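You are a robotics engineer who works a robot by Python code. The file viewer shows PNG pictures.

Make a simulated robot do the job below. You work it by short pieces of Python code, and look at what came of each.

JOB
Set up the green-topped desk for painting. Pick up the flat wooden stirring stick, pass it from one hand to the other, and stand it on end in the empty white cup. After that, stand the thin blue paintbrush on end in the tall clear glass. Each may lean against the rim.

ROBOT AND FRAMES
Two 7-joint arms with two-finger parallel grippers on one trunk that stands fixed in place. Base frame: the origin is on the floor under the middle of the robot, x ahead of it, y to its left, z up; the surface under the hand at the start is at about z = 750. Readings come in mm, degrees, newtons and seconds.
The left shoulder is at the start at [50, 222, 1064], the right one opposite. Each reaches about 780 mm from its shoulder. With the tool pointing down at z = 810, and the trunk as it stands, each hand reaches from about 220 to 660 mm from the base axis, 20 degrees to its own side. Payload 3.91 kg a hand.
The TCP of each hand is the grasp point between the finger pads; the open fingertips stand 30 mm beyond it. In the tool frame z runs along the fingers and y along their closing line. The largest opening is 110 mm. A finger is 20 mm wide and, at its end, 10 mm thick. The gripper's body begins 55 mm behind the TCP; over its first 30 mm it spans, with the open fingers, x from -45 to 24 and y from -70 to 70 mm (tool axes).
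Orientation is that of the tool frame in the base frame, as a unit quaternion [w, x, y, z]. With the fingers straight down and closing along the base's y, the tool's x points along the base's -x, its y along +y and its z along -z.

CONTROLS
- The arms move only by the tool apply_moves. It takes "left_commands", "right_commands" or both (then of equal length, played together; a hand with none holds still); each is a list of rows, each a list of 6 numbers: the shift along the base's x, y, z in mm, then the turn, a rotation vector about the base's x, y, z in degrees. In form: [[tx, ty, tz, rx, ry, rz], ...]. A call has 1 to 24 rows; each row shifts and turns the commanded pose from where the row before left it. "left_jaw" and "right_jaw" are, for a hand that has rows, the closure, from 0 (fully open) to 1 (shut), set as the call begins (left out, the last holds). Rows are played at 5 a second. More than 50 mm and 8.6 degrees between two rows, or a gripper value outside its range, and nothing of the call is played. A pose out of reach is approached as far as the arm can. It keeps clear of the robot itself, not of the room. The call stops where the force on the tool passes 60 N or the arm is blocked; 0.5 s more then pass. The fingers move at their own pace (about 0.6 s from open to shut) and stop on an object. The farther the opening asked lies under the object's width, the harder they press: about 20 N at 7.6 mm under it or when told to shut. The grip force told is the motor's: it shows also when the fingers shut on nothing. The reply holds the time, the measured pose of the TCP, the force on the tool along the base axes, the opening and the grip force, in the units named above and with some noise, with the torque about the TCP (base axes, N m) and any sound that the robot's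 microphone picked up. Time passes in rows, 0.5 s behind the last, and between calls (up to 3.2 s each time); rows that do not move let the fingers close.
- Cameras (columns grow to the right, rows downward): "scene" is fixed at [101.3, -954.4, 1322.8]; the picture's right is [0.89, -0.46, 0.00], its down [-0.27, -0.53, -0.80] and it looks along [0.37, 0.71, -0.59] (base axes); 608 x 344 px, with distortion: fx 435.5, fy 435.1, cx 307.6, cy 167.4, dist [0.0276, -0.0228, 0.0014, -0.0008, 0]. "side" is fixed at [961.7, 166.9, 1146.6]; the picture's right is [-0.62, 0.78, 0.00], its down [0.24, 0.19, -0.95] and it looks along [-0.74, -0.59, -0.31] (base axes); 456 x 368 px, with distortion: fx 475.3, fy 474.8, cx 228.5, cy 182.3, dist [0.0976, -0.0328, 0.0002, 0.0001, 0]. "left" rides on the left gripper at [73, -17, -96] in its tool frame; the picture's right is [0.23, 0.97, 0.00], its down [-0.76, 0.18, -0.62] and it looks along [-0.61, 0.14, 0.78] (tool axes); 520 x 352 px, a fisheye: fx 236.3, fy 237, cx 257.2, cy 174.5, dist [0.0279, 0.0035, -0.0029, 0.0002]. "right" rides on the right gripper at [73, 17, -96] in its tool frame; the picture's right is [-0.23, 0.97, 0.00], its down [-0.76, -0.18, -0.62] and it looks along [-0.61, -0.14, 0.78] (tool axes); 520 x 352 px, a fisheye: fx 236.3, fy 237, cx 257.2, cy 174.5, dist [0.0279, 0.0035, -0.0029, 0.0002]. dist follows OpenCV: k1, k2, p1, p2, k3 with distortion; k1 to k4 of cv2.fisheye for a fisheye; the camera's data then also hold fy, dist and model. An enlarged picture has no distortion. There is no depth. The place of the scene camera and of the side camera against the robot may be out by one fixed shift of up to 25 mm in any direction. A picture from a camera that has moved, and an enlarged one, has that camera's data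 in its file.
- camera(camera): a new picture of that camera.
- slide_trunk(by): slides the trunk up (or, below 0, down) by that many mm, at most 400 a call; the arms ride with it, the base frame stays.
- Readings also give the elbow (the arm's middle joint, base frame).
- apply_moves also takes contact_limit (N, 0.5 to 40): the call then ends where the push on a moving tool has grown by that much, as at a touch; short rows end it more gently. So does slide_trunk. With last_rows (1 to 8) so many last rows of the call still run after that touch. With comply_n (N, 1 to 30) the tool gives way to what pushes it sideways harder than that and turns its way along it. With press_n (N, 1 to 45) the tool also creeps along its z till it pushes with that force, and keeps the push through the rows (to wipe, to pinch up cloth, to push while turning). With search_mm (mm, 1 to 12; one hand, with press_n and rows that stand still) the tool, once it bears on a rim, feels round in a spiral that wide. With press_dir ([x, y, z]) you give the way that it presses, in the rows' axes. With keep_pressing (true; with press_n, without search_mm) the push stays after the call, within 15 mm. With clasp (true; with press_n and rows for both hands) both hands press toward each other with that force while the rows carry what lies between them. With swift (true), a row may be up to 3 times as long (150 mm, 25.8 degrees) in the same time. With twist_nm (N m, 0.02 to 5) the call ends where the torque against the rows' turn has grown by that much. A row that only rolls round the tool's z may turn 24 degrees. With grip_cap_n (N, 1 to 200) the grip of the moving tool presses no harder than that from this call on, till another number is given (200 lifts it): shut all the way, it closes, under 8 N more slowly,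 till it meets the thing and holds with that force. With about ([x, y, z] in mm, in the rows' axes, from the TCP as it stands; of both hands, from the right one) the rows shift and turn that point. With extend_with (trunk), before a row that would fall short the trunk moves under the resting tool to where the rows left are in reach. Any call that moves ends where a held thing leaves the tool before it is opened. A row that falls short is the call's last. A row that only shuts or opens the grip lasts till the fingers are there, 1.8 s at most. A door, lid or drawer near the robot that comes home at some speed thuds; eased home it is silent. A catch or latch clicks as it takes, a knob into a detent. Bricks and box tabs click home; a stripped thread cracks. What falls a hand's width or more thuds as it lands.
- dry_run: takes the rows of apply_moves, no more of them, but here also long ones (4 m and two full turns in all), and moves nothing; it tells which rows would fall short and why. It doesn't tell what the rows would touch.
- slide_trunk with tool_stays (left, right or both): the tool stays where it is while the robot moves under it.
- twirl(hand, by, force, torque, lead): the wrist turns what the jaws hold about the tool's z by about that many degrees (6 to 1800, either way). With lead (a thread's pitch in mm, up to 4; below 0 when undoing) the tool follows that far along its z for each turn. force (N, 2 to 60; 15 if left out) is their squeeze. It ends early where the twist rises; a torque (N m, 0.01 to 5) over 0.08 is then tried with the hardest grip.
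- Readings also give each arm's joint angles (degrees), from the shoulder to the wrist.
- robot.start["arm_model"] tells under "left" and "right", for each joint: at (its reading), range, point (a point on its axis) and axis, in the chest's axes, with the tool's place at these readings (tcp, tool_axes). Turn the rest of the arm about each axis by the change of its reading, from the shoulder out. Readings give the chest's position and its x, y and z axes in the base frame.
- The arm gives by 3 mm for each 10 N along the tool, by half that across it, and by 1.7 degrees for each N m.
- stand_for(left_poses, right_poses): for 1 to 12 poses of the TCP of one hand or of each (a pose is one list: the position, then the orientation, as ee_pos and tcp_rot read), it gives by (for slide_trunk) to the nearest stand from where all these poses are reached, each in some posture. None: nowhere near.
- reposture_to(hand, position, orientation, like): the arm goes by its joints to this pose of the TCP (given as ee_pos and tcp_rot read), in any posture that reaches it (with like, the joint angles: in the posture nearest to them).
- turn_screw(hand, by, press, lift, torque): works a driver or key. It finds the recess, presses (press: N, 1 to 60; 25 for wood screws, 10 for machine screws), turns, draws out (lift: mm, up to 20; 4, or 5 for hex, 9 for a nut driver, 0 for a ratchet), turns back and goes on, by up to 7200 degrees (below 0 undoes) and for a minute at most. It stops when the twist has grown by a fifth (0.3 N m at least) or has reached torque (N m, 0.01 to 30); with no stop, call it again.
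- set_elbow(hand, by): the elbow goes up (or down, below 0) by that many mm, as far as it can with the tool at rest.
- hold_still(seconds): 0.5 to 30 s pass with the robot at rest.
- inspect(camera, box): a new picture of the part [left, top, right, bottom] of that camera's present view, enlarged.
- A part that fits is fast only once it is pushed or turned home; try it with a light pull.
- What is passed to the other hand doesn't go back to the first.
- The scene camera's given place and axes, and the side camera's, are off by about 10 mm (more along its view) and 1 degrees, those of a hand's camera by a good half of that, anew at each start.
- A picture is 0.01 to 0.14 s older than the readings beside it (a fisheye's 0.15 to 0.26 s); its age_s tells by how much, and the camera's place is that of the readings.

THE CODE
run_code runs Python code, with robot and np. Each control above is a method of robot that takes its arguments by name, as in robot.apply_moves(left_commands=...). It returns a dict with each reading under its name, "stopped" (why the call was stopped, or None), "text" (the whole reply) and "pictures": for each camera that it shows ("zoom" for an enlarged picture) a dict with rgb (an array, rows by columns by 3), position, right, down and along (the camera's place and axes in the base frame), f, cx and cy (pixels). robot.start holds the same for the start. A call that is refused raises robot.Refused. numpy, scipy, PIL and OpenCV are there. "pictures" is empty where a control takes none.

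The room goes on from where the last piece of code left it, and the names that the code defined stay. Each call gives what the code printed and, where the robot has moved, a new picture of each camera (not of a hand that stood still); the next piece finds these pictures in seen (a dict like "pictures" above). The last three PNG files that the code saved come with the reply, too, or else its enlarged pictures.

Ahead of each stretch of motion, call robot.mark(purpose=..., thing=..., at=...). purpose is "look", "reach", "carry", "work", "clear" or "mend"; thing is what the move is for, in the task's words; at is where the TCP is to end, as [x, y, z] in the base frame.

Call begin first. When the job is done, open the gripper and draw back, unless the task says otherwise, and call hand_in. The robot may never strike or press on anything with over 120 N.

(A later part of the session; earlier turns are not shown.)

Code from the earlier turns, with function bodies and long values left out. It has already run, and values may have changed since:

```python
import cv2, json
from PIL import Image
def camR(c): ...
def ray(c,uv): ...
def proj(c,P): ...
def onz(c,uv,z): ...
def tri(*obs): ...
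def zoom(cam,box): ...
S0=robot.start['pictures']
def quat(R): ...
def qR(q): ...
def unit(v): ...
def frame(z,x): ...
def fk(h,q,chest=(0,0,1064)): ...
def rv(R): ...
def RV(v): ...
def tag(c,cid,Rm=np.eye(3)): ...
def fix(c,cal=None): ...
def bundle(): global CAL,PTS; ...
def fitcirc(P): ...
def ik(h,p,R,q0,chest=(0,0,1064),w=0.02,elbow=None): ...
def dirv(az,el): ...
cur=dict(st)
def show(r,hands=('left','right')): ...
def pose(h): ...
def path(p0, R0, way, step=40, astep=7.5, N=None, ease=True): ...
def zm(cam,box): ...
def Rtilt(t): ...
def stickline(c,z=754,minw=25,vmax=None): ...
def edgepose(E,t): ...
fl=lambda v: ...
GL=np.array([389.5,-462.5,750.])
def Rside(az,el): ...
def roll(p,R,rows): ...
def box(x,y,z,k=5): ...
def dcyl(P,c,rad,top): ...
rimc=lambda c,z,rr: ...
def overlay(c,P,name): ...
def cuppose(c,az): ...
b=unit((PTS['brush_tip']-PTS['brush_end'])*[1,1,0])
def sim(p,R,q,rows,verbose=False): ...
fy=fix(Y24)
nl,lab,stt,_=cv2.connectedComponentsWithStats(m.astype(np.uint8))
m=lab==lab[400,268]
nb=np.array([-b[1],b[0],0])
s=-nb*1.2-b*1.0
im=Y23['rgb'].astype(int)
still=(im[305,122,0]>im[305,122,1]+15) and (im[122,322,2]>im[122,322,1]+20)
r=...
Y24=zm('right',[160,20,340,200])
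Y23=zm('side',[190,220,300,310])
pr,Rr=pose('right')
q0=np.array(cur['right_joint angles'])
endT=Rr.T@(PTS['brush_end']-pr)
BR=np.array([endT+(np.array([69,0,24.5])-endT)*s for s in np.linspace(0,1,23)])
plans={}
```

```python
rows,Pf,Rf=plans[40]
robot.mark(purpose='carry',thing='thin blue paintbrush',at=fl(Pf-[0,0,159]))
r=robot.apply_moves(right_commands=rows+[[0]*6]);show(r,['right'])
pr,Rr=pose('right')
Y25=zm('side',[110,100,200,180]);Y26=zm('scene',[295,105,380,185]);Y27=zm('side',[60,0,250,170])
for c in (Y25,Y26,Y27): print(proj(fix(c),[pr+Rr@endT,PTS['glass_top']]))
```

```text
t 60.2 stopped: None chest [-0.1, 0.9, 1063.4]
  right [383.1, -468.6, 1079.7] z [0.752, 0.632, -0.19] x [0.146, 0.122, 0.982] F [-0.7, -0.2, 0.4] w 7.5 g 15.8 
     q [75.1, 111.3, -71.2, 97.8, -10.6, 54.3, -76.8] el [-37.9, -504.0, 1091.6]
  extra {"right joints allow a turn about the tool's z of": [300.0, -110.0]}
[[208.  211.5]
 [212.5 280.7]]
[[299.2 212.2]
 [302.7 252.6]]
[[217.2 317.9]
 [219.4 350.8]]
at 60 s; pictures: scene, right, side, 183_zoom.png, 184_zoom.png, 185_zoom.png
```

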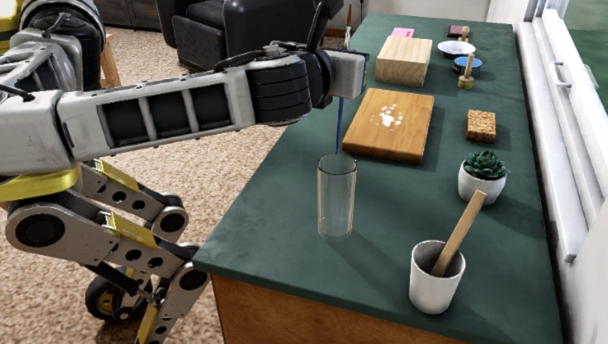

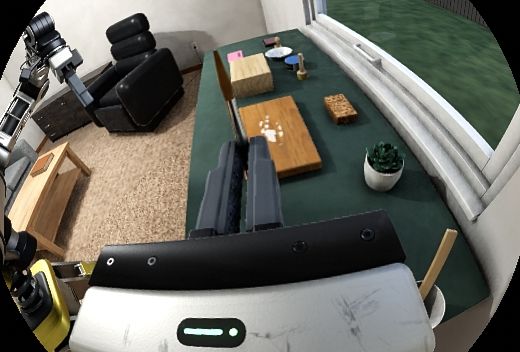

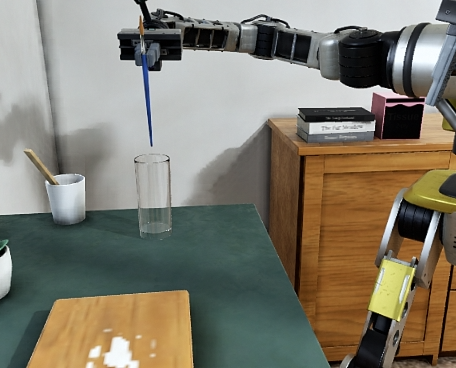

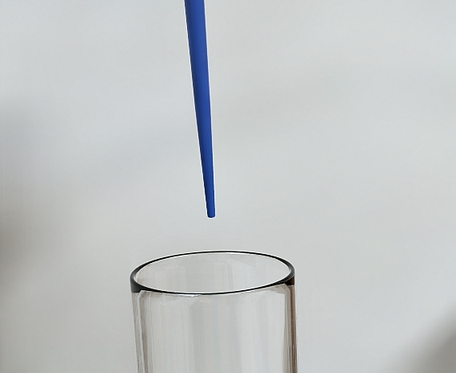

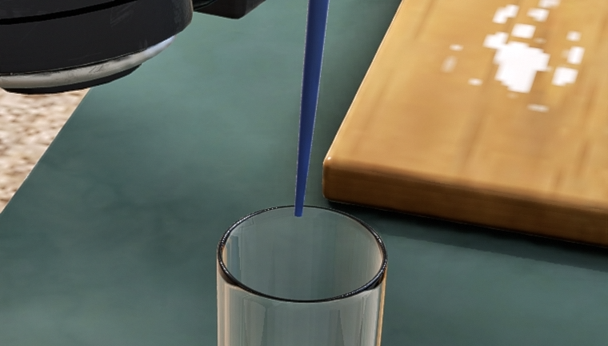

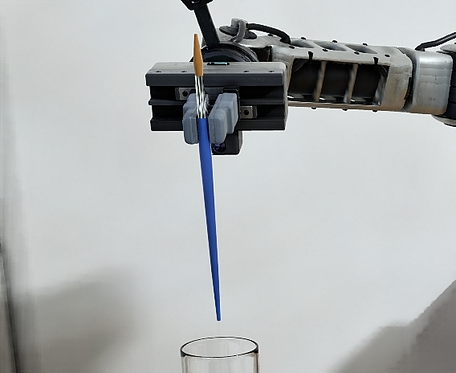

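```python
be,e1=tri((fix(Y25),(211.5,217)),(fix(Y26),(298.5,215.5)));gt,e2=tri((fix(Y25),(213,272.5)),(fix(Y26),(302,253)))
print('end',be,e1,'by hand',pr+Rr@endT,'rim',gt,e2)
endT=Rr.T@(be-pr)
Rf2=Rside(40,-13.5);footgoal=np.array([gt[0],gt[1],762.5])-dirv(40,0)*17
way=[(np.array([gt[0],gt[1],880])-dirv(40,0)*10-Rr@endT,Rr),(footgoal+[0,0,10]-Rf2@endT,Rf2)]
assert np.linalg.norm((be-gt)[:2])<18
r=robot.apply_moves(right_commands=path(pr,Rr,way,N=7)+[[0]*6]);show(r,['right'])
pr,Rr=pose('right');print('end',pr+Rr@endT)
Y25=zm('side',[90,110,220,250]);Y26=zm('scene',[270,110,400,250])
```

```text
end [ 383.4 -468.4  919.7] [0.4, 0.4] by hand [ 383.4 -469.7  921.8] rim [ 388.  -464.3  899. ] [0.4, 0.4]
t 62.1 stopped: None chest [-0.1, 0.9, 1063.4]
  right [380.0, -470.3, 933.4] z [0.744, 0.626, -0.233] x [0.176, 0.152, 0.972] F [0.1, -0.1, 0.4] w 7.5 g 15.8 
     q [77.3, 108.0, -97.9, 96.1, 0.8, 50.5, -105.4] el [-22.2, -513.0, 1076.6]
  extra {"right joints allow a turn about the tool's z of": [320.0, -110.0]}
end [ 375.4 -475.1  773.6]
at 62 s; pictures: scene, right, side, 188_zoom.png, 189_zoom.png
```

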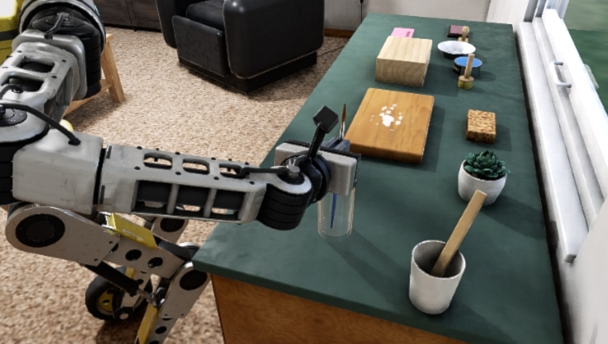

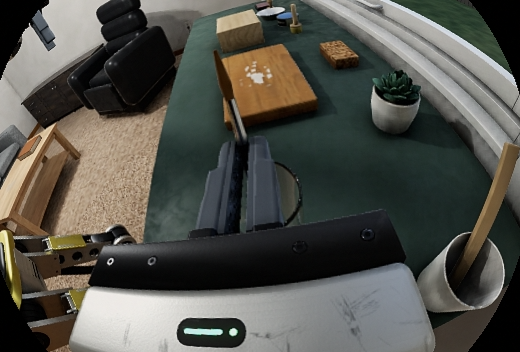

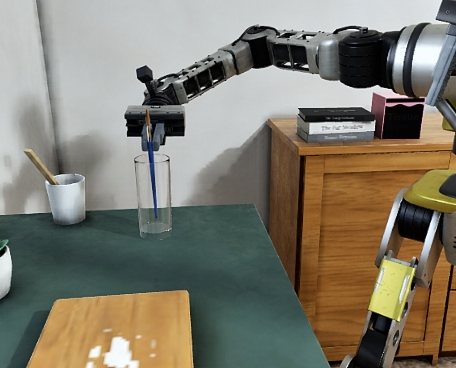

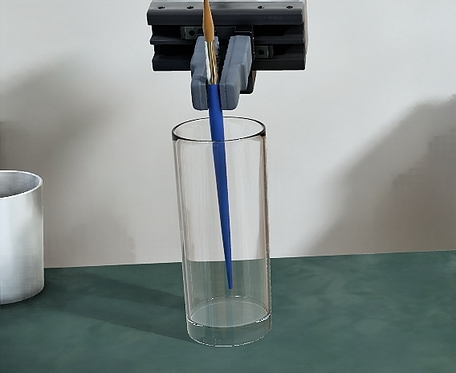

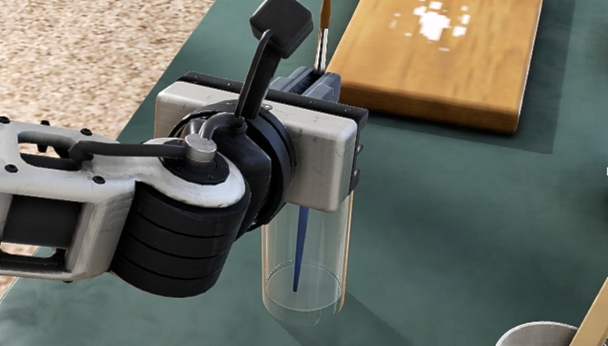

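```python
r=robot.apply_moves(right_commands=[[0,0,-3.5,0,0,0]]*2+[[0,0,-1.5,0,0,0]]*5,contact_limit=1.5);show(r,['right'])
pr,Rr=pose('right');print('end',pr+Rr@endT,'finger low',pr+Rr@[-10,0,30])
Y25=zm('side',[90,110,220,250]);Y26=zm('scene',[270,110,400,250])
```

```text
t 63.8 stopped: stopped in row 6 (right hand): the force on the tool changed by as much as was asked; the commanded pose now lies on the row's line, as far along as the tool got chest [-0.1, 0.9, 1063.4]
  right [380.6, -469.9, 922.8] z [0.744, 0.625, -0.236] x [0.179, 0.153, 0.972] F [0.5, 0.3, 0.6] w 7.5 g 15.5 
     q [77.4, 107.1, -99.8, 95.4, 2.1, 50.4, -107.7] el [-19.6, -513.3, 1074.8]
  extra {"right joints allow a turn about the tool's z of": [320.0, -110.0], 'stopped in row 6 (right hand)': "the force on the tool changed by as much as was asked; the commanded pose now lies on the row's line, as far along as the tool got"}
end [ 375.5 -474.8  763. ] finger low [ 401.1 -452.7  906. ]
at 64 s; pictures: scene, right, side, 192_zoom.png, 193_zoom.png
```

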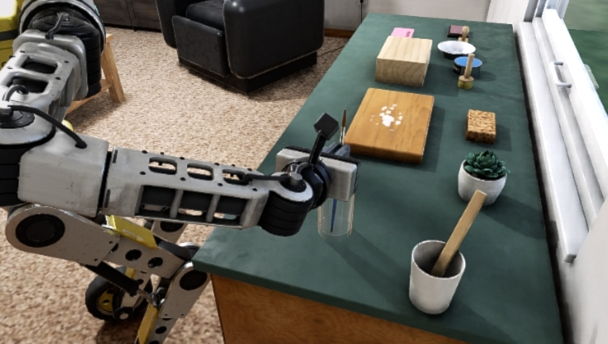

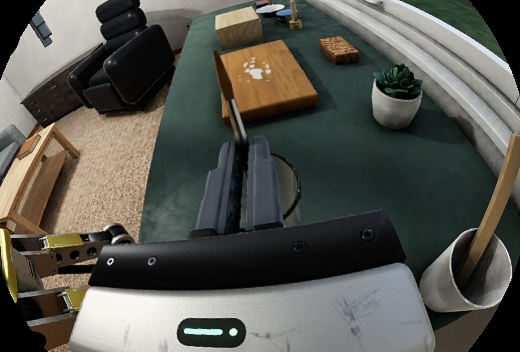

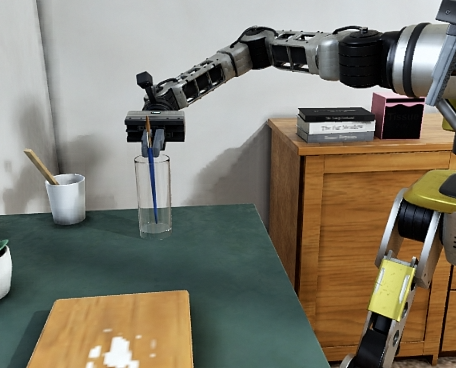

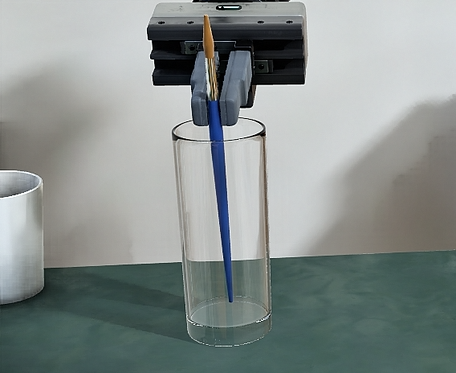

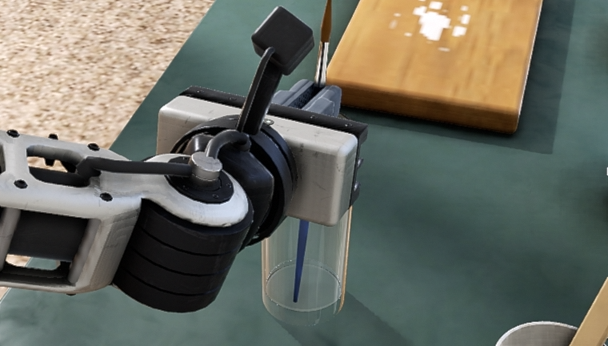

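```python
pend=pr-dirv(40,0)*105+[0,0,85]
rows=[[0]*6]*2+path(pr,Rr,[(pr-dirv(40,0)*40+[0,0,20],Rr),(pend,Rr)],step=30)
d=robot.dry_run(right_commands=rows)['text'];print(d)
robot.mark(purpose='clear',thing='thin blue paintbrush',at=fl(pend))
r=robot.apply_moves(right_commands=rows,right_jaw=0);show(r)
Y28=zm('side',[10,95,200,250]);Y29=zm('scene',[290,90,520,325]);Y30=zm('right',[170,60,350,230])
```

```text
every row is in reach
t 66.5 stopped: None chest [-0.1, 0.9, 1063.4]
  left [397.1, 48.1, 1067.0] z [-0.004, -0.227, -0.974] x [-1.0, 0.0, 0.004] F [0.1, -0.6, -0.3] w 55.0 g 0.0 
     q [103.7, 27.3, -71.1, 97.7, -70.0, 100.0, -103.2] el [313.8, 342.2, 1136.8]
  right [299.4, -537.3, 1006.7] z [0.742, 0.626, -0.237] x [0.18, 0.155, 0.971] F [0.0, 0.0, -0.9] w 109.8 g 0.0 
     q [73.9, 119.3, -86.3, 88.4, -2.7, 69.8, -96.1] el [-72.7, -494.3, 1100.3]
  extra {"right joints allow a turn about the tool's z of": [310.0, -110.0]}
at 66 s; pictures: scene, right, side, 197_zoom.png, 198_zoom.png, 199_zoom.png
```

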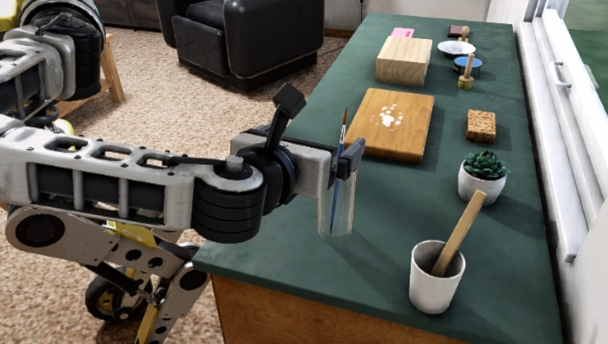

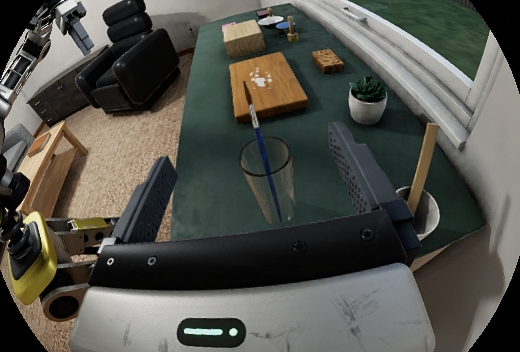

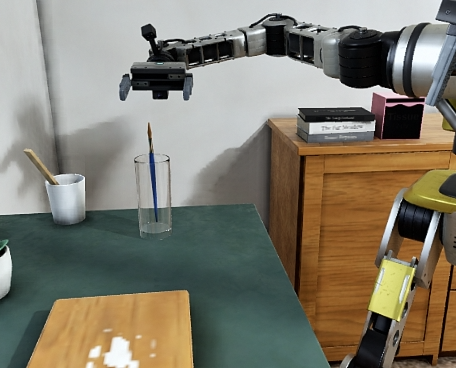

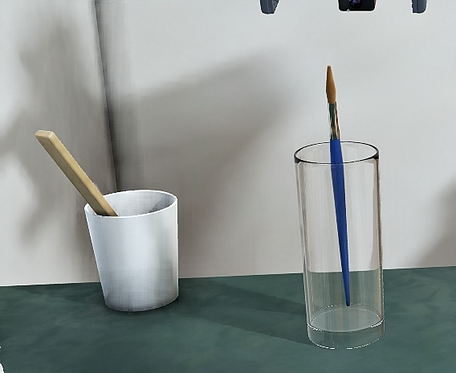

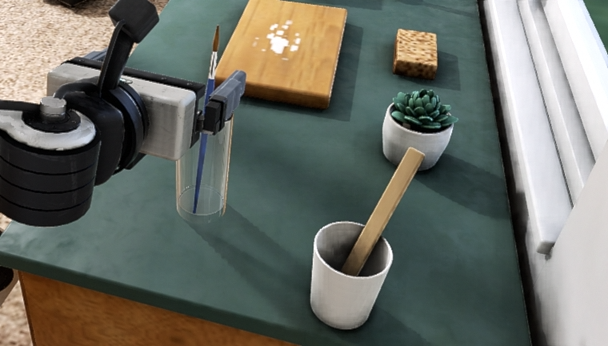

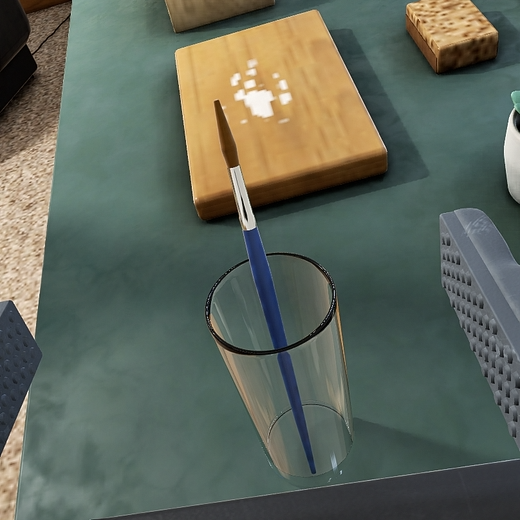

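```python
r=robot.hold_still(seconds=1.0)
Y31=zm('side',[10,95,200,250]);Y32=zm('scene',[290,90,520,325])
tip=tri((fix(Y28),(329,66)),(fix(Y29),(218,25)),(fix(Y30),(217,100)));en=tri((fix(Y28),(348,306)),(fix(Y29),(195,213)),(fix(Y30),(314,474)))
print('brush',tip,en,'lean',np.degrees(np.arccos(unit(tip[0]-en[0])[2])))
print('cup rim',tri((fix(Y28),(130.5,203)),(fix(Y29),(353.5,250))),'was',PTS['cup_top'])
a0=S0['scene']['rgb'];a1=robot.camera(camera='scene')['pictures']['scene']['rgb']
Image.fromarray(np.hstack([a0[:,290:570],a1[:,290:570]])).resize((1120,688)).save('cmp.png')
Image.fromarray(Y31['rgb']).save('f1.png');Image.fromarray(Y32['rgb']).save('f2.png')
```

```text
brush (array([ 423.6, -427.5,  975.5]), [0.7, 0.4, 0.5]) (array([ 369.8, -481.7,  762.6]), [0.5, 1.1, 1.0]) lean 19.73088225980706
cup rim (array([ 445.4, -658.3,  834.8]), [0.3, 0.3]) was [ 444.9 -659.8  834.2]
at 68 s; pictures: scene, side, cmp.png, f1.png, f2.png
```

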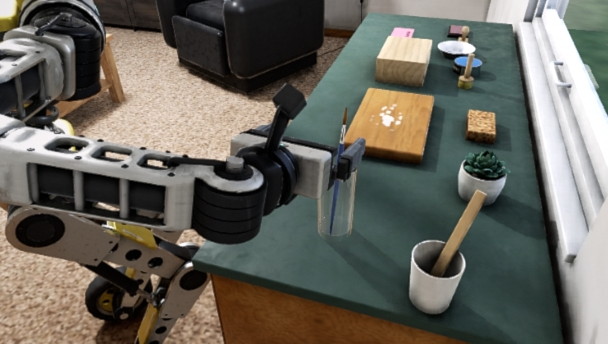

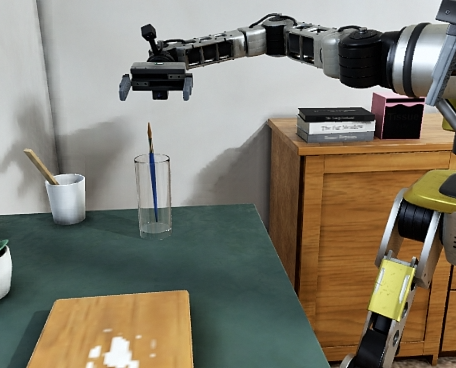

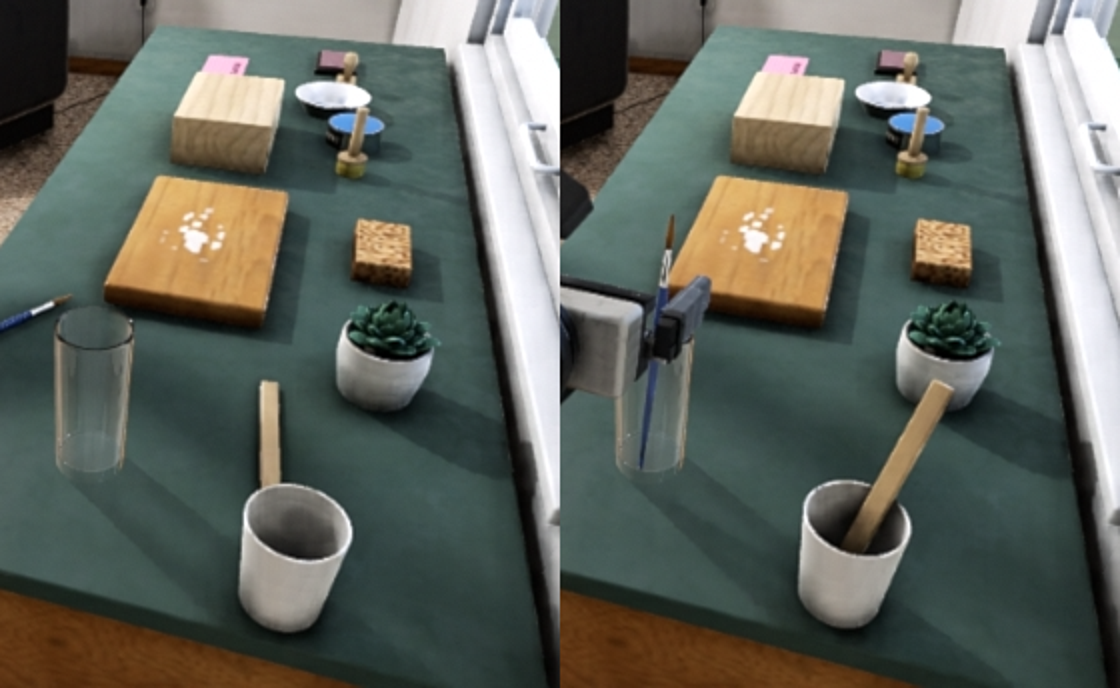

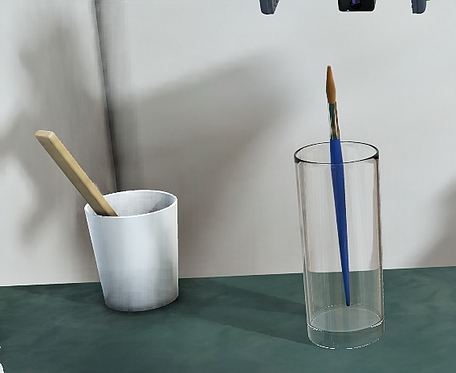

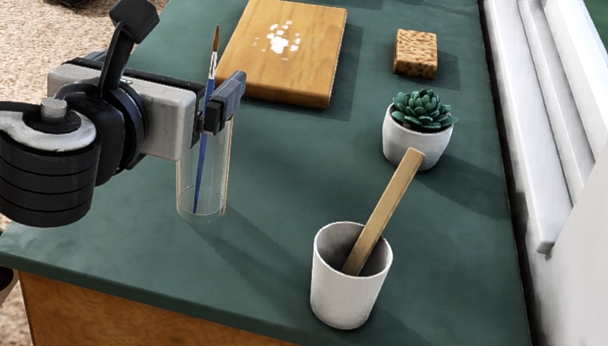

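Request:
hand_in()

```text
Handed in.
```

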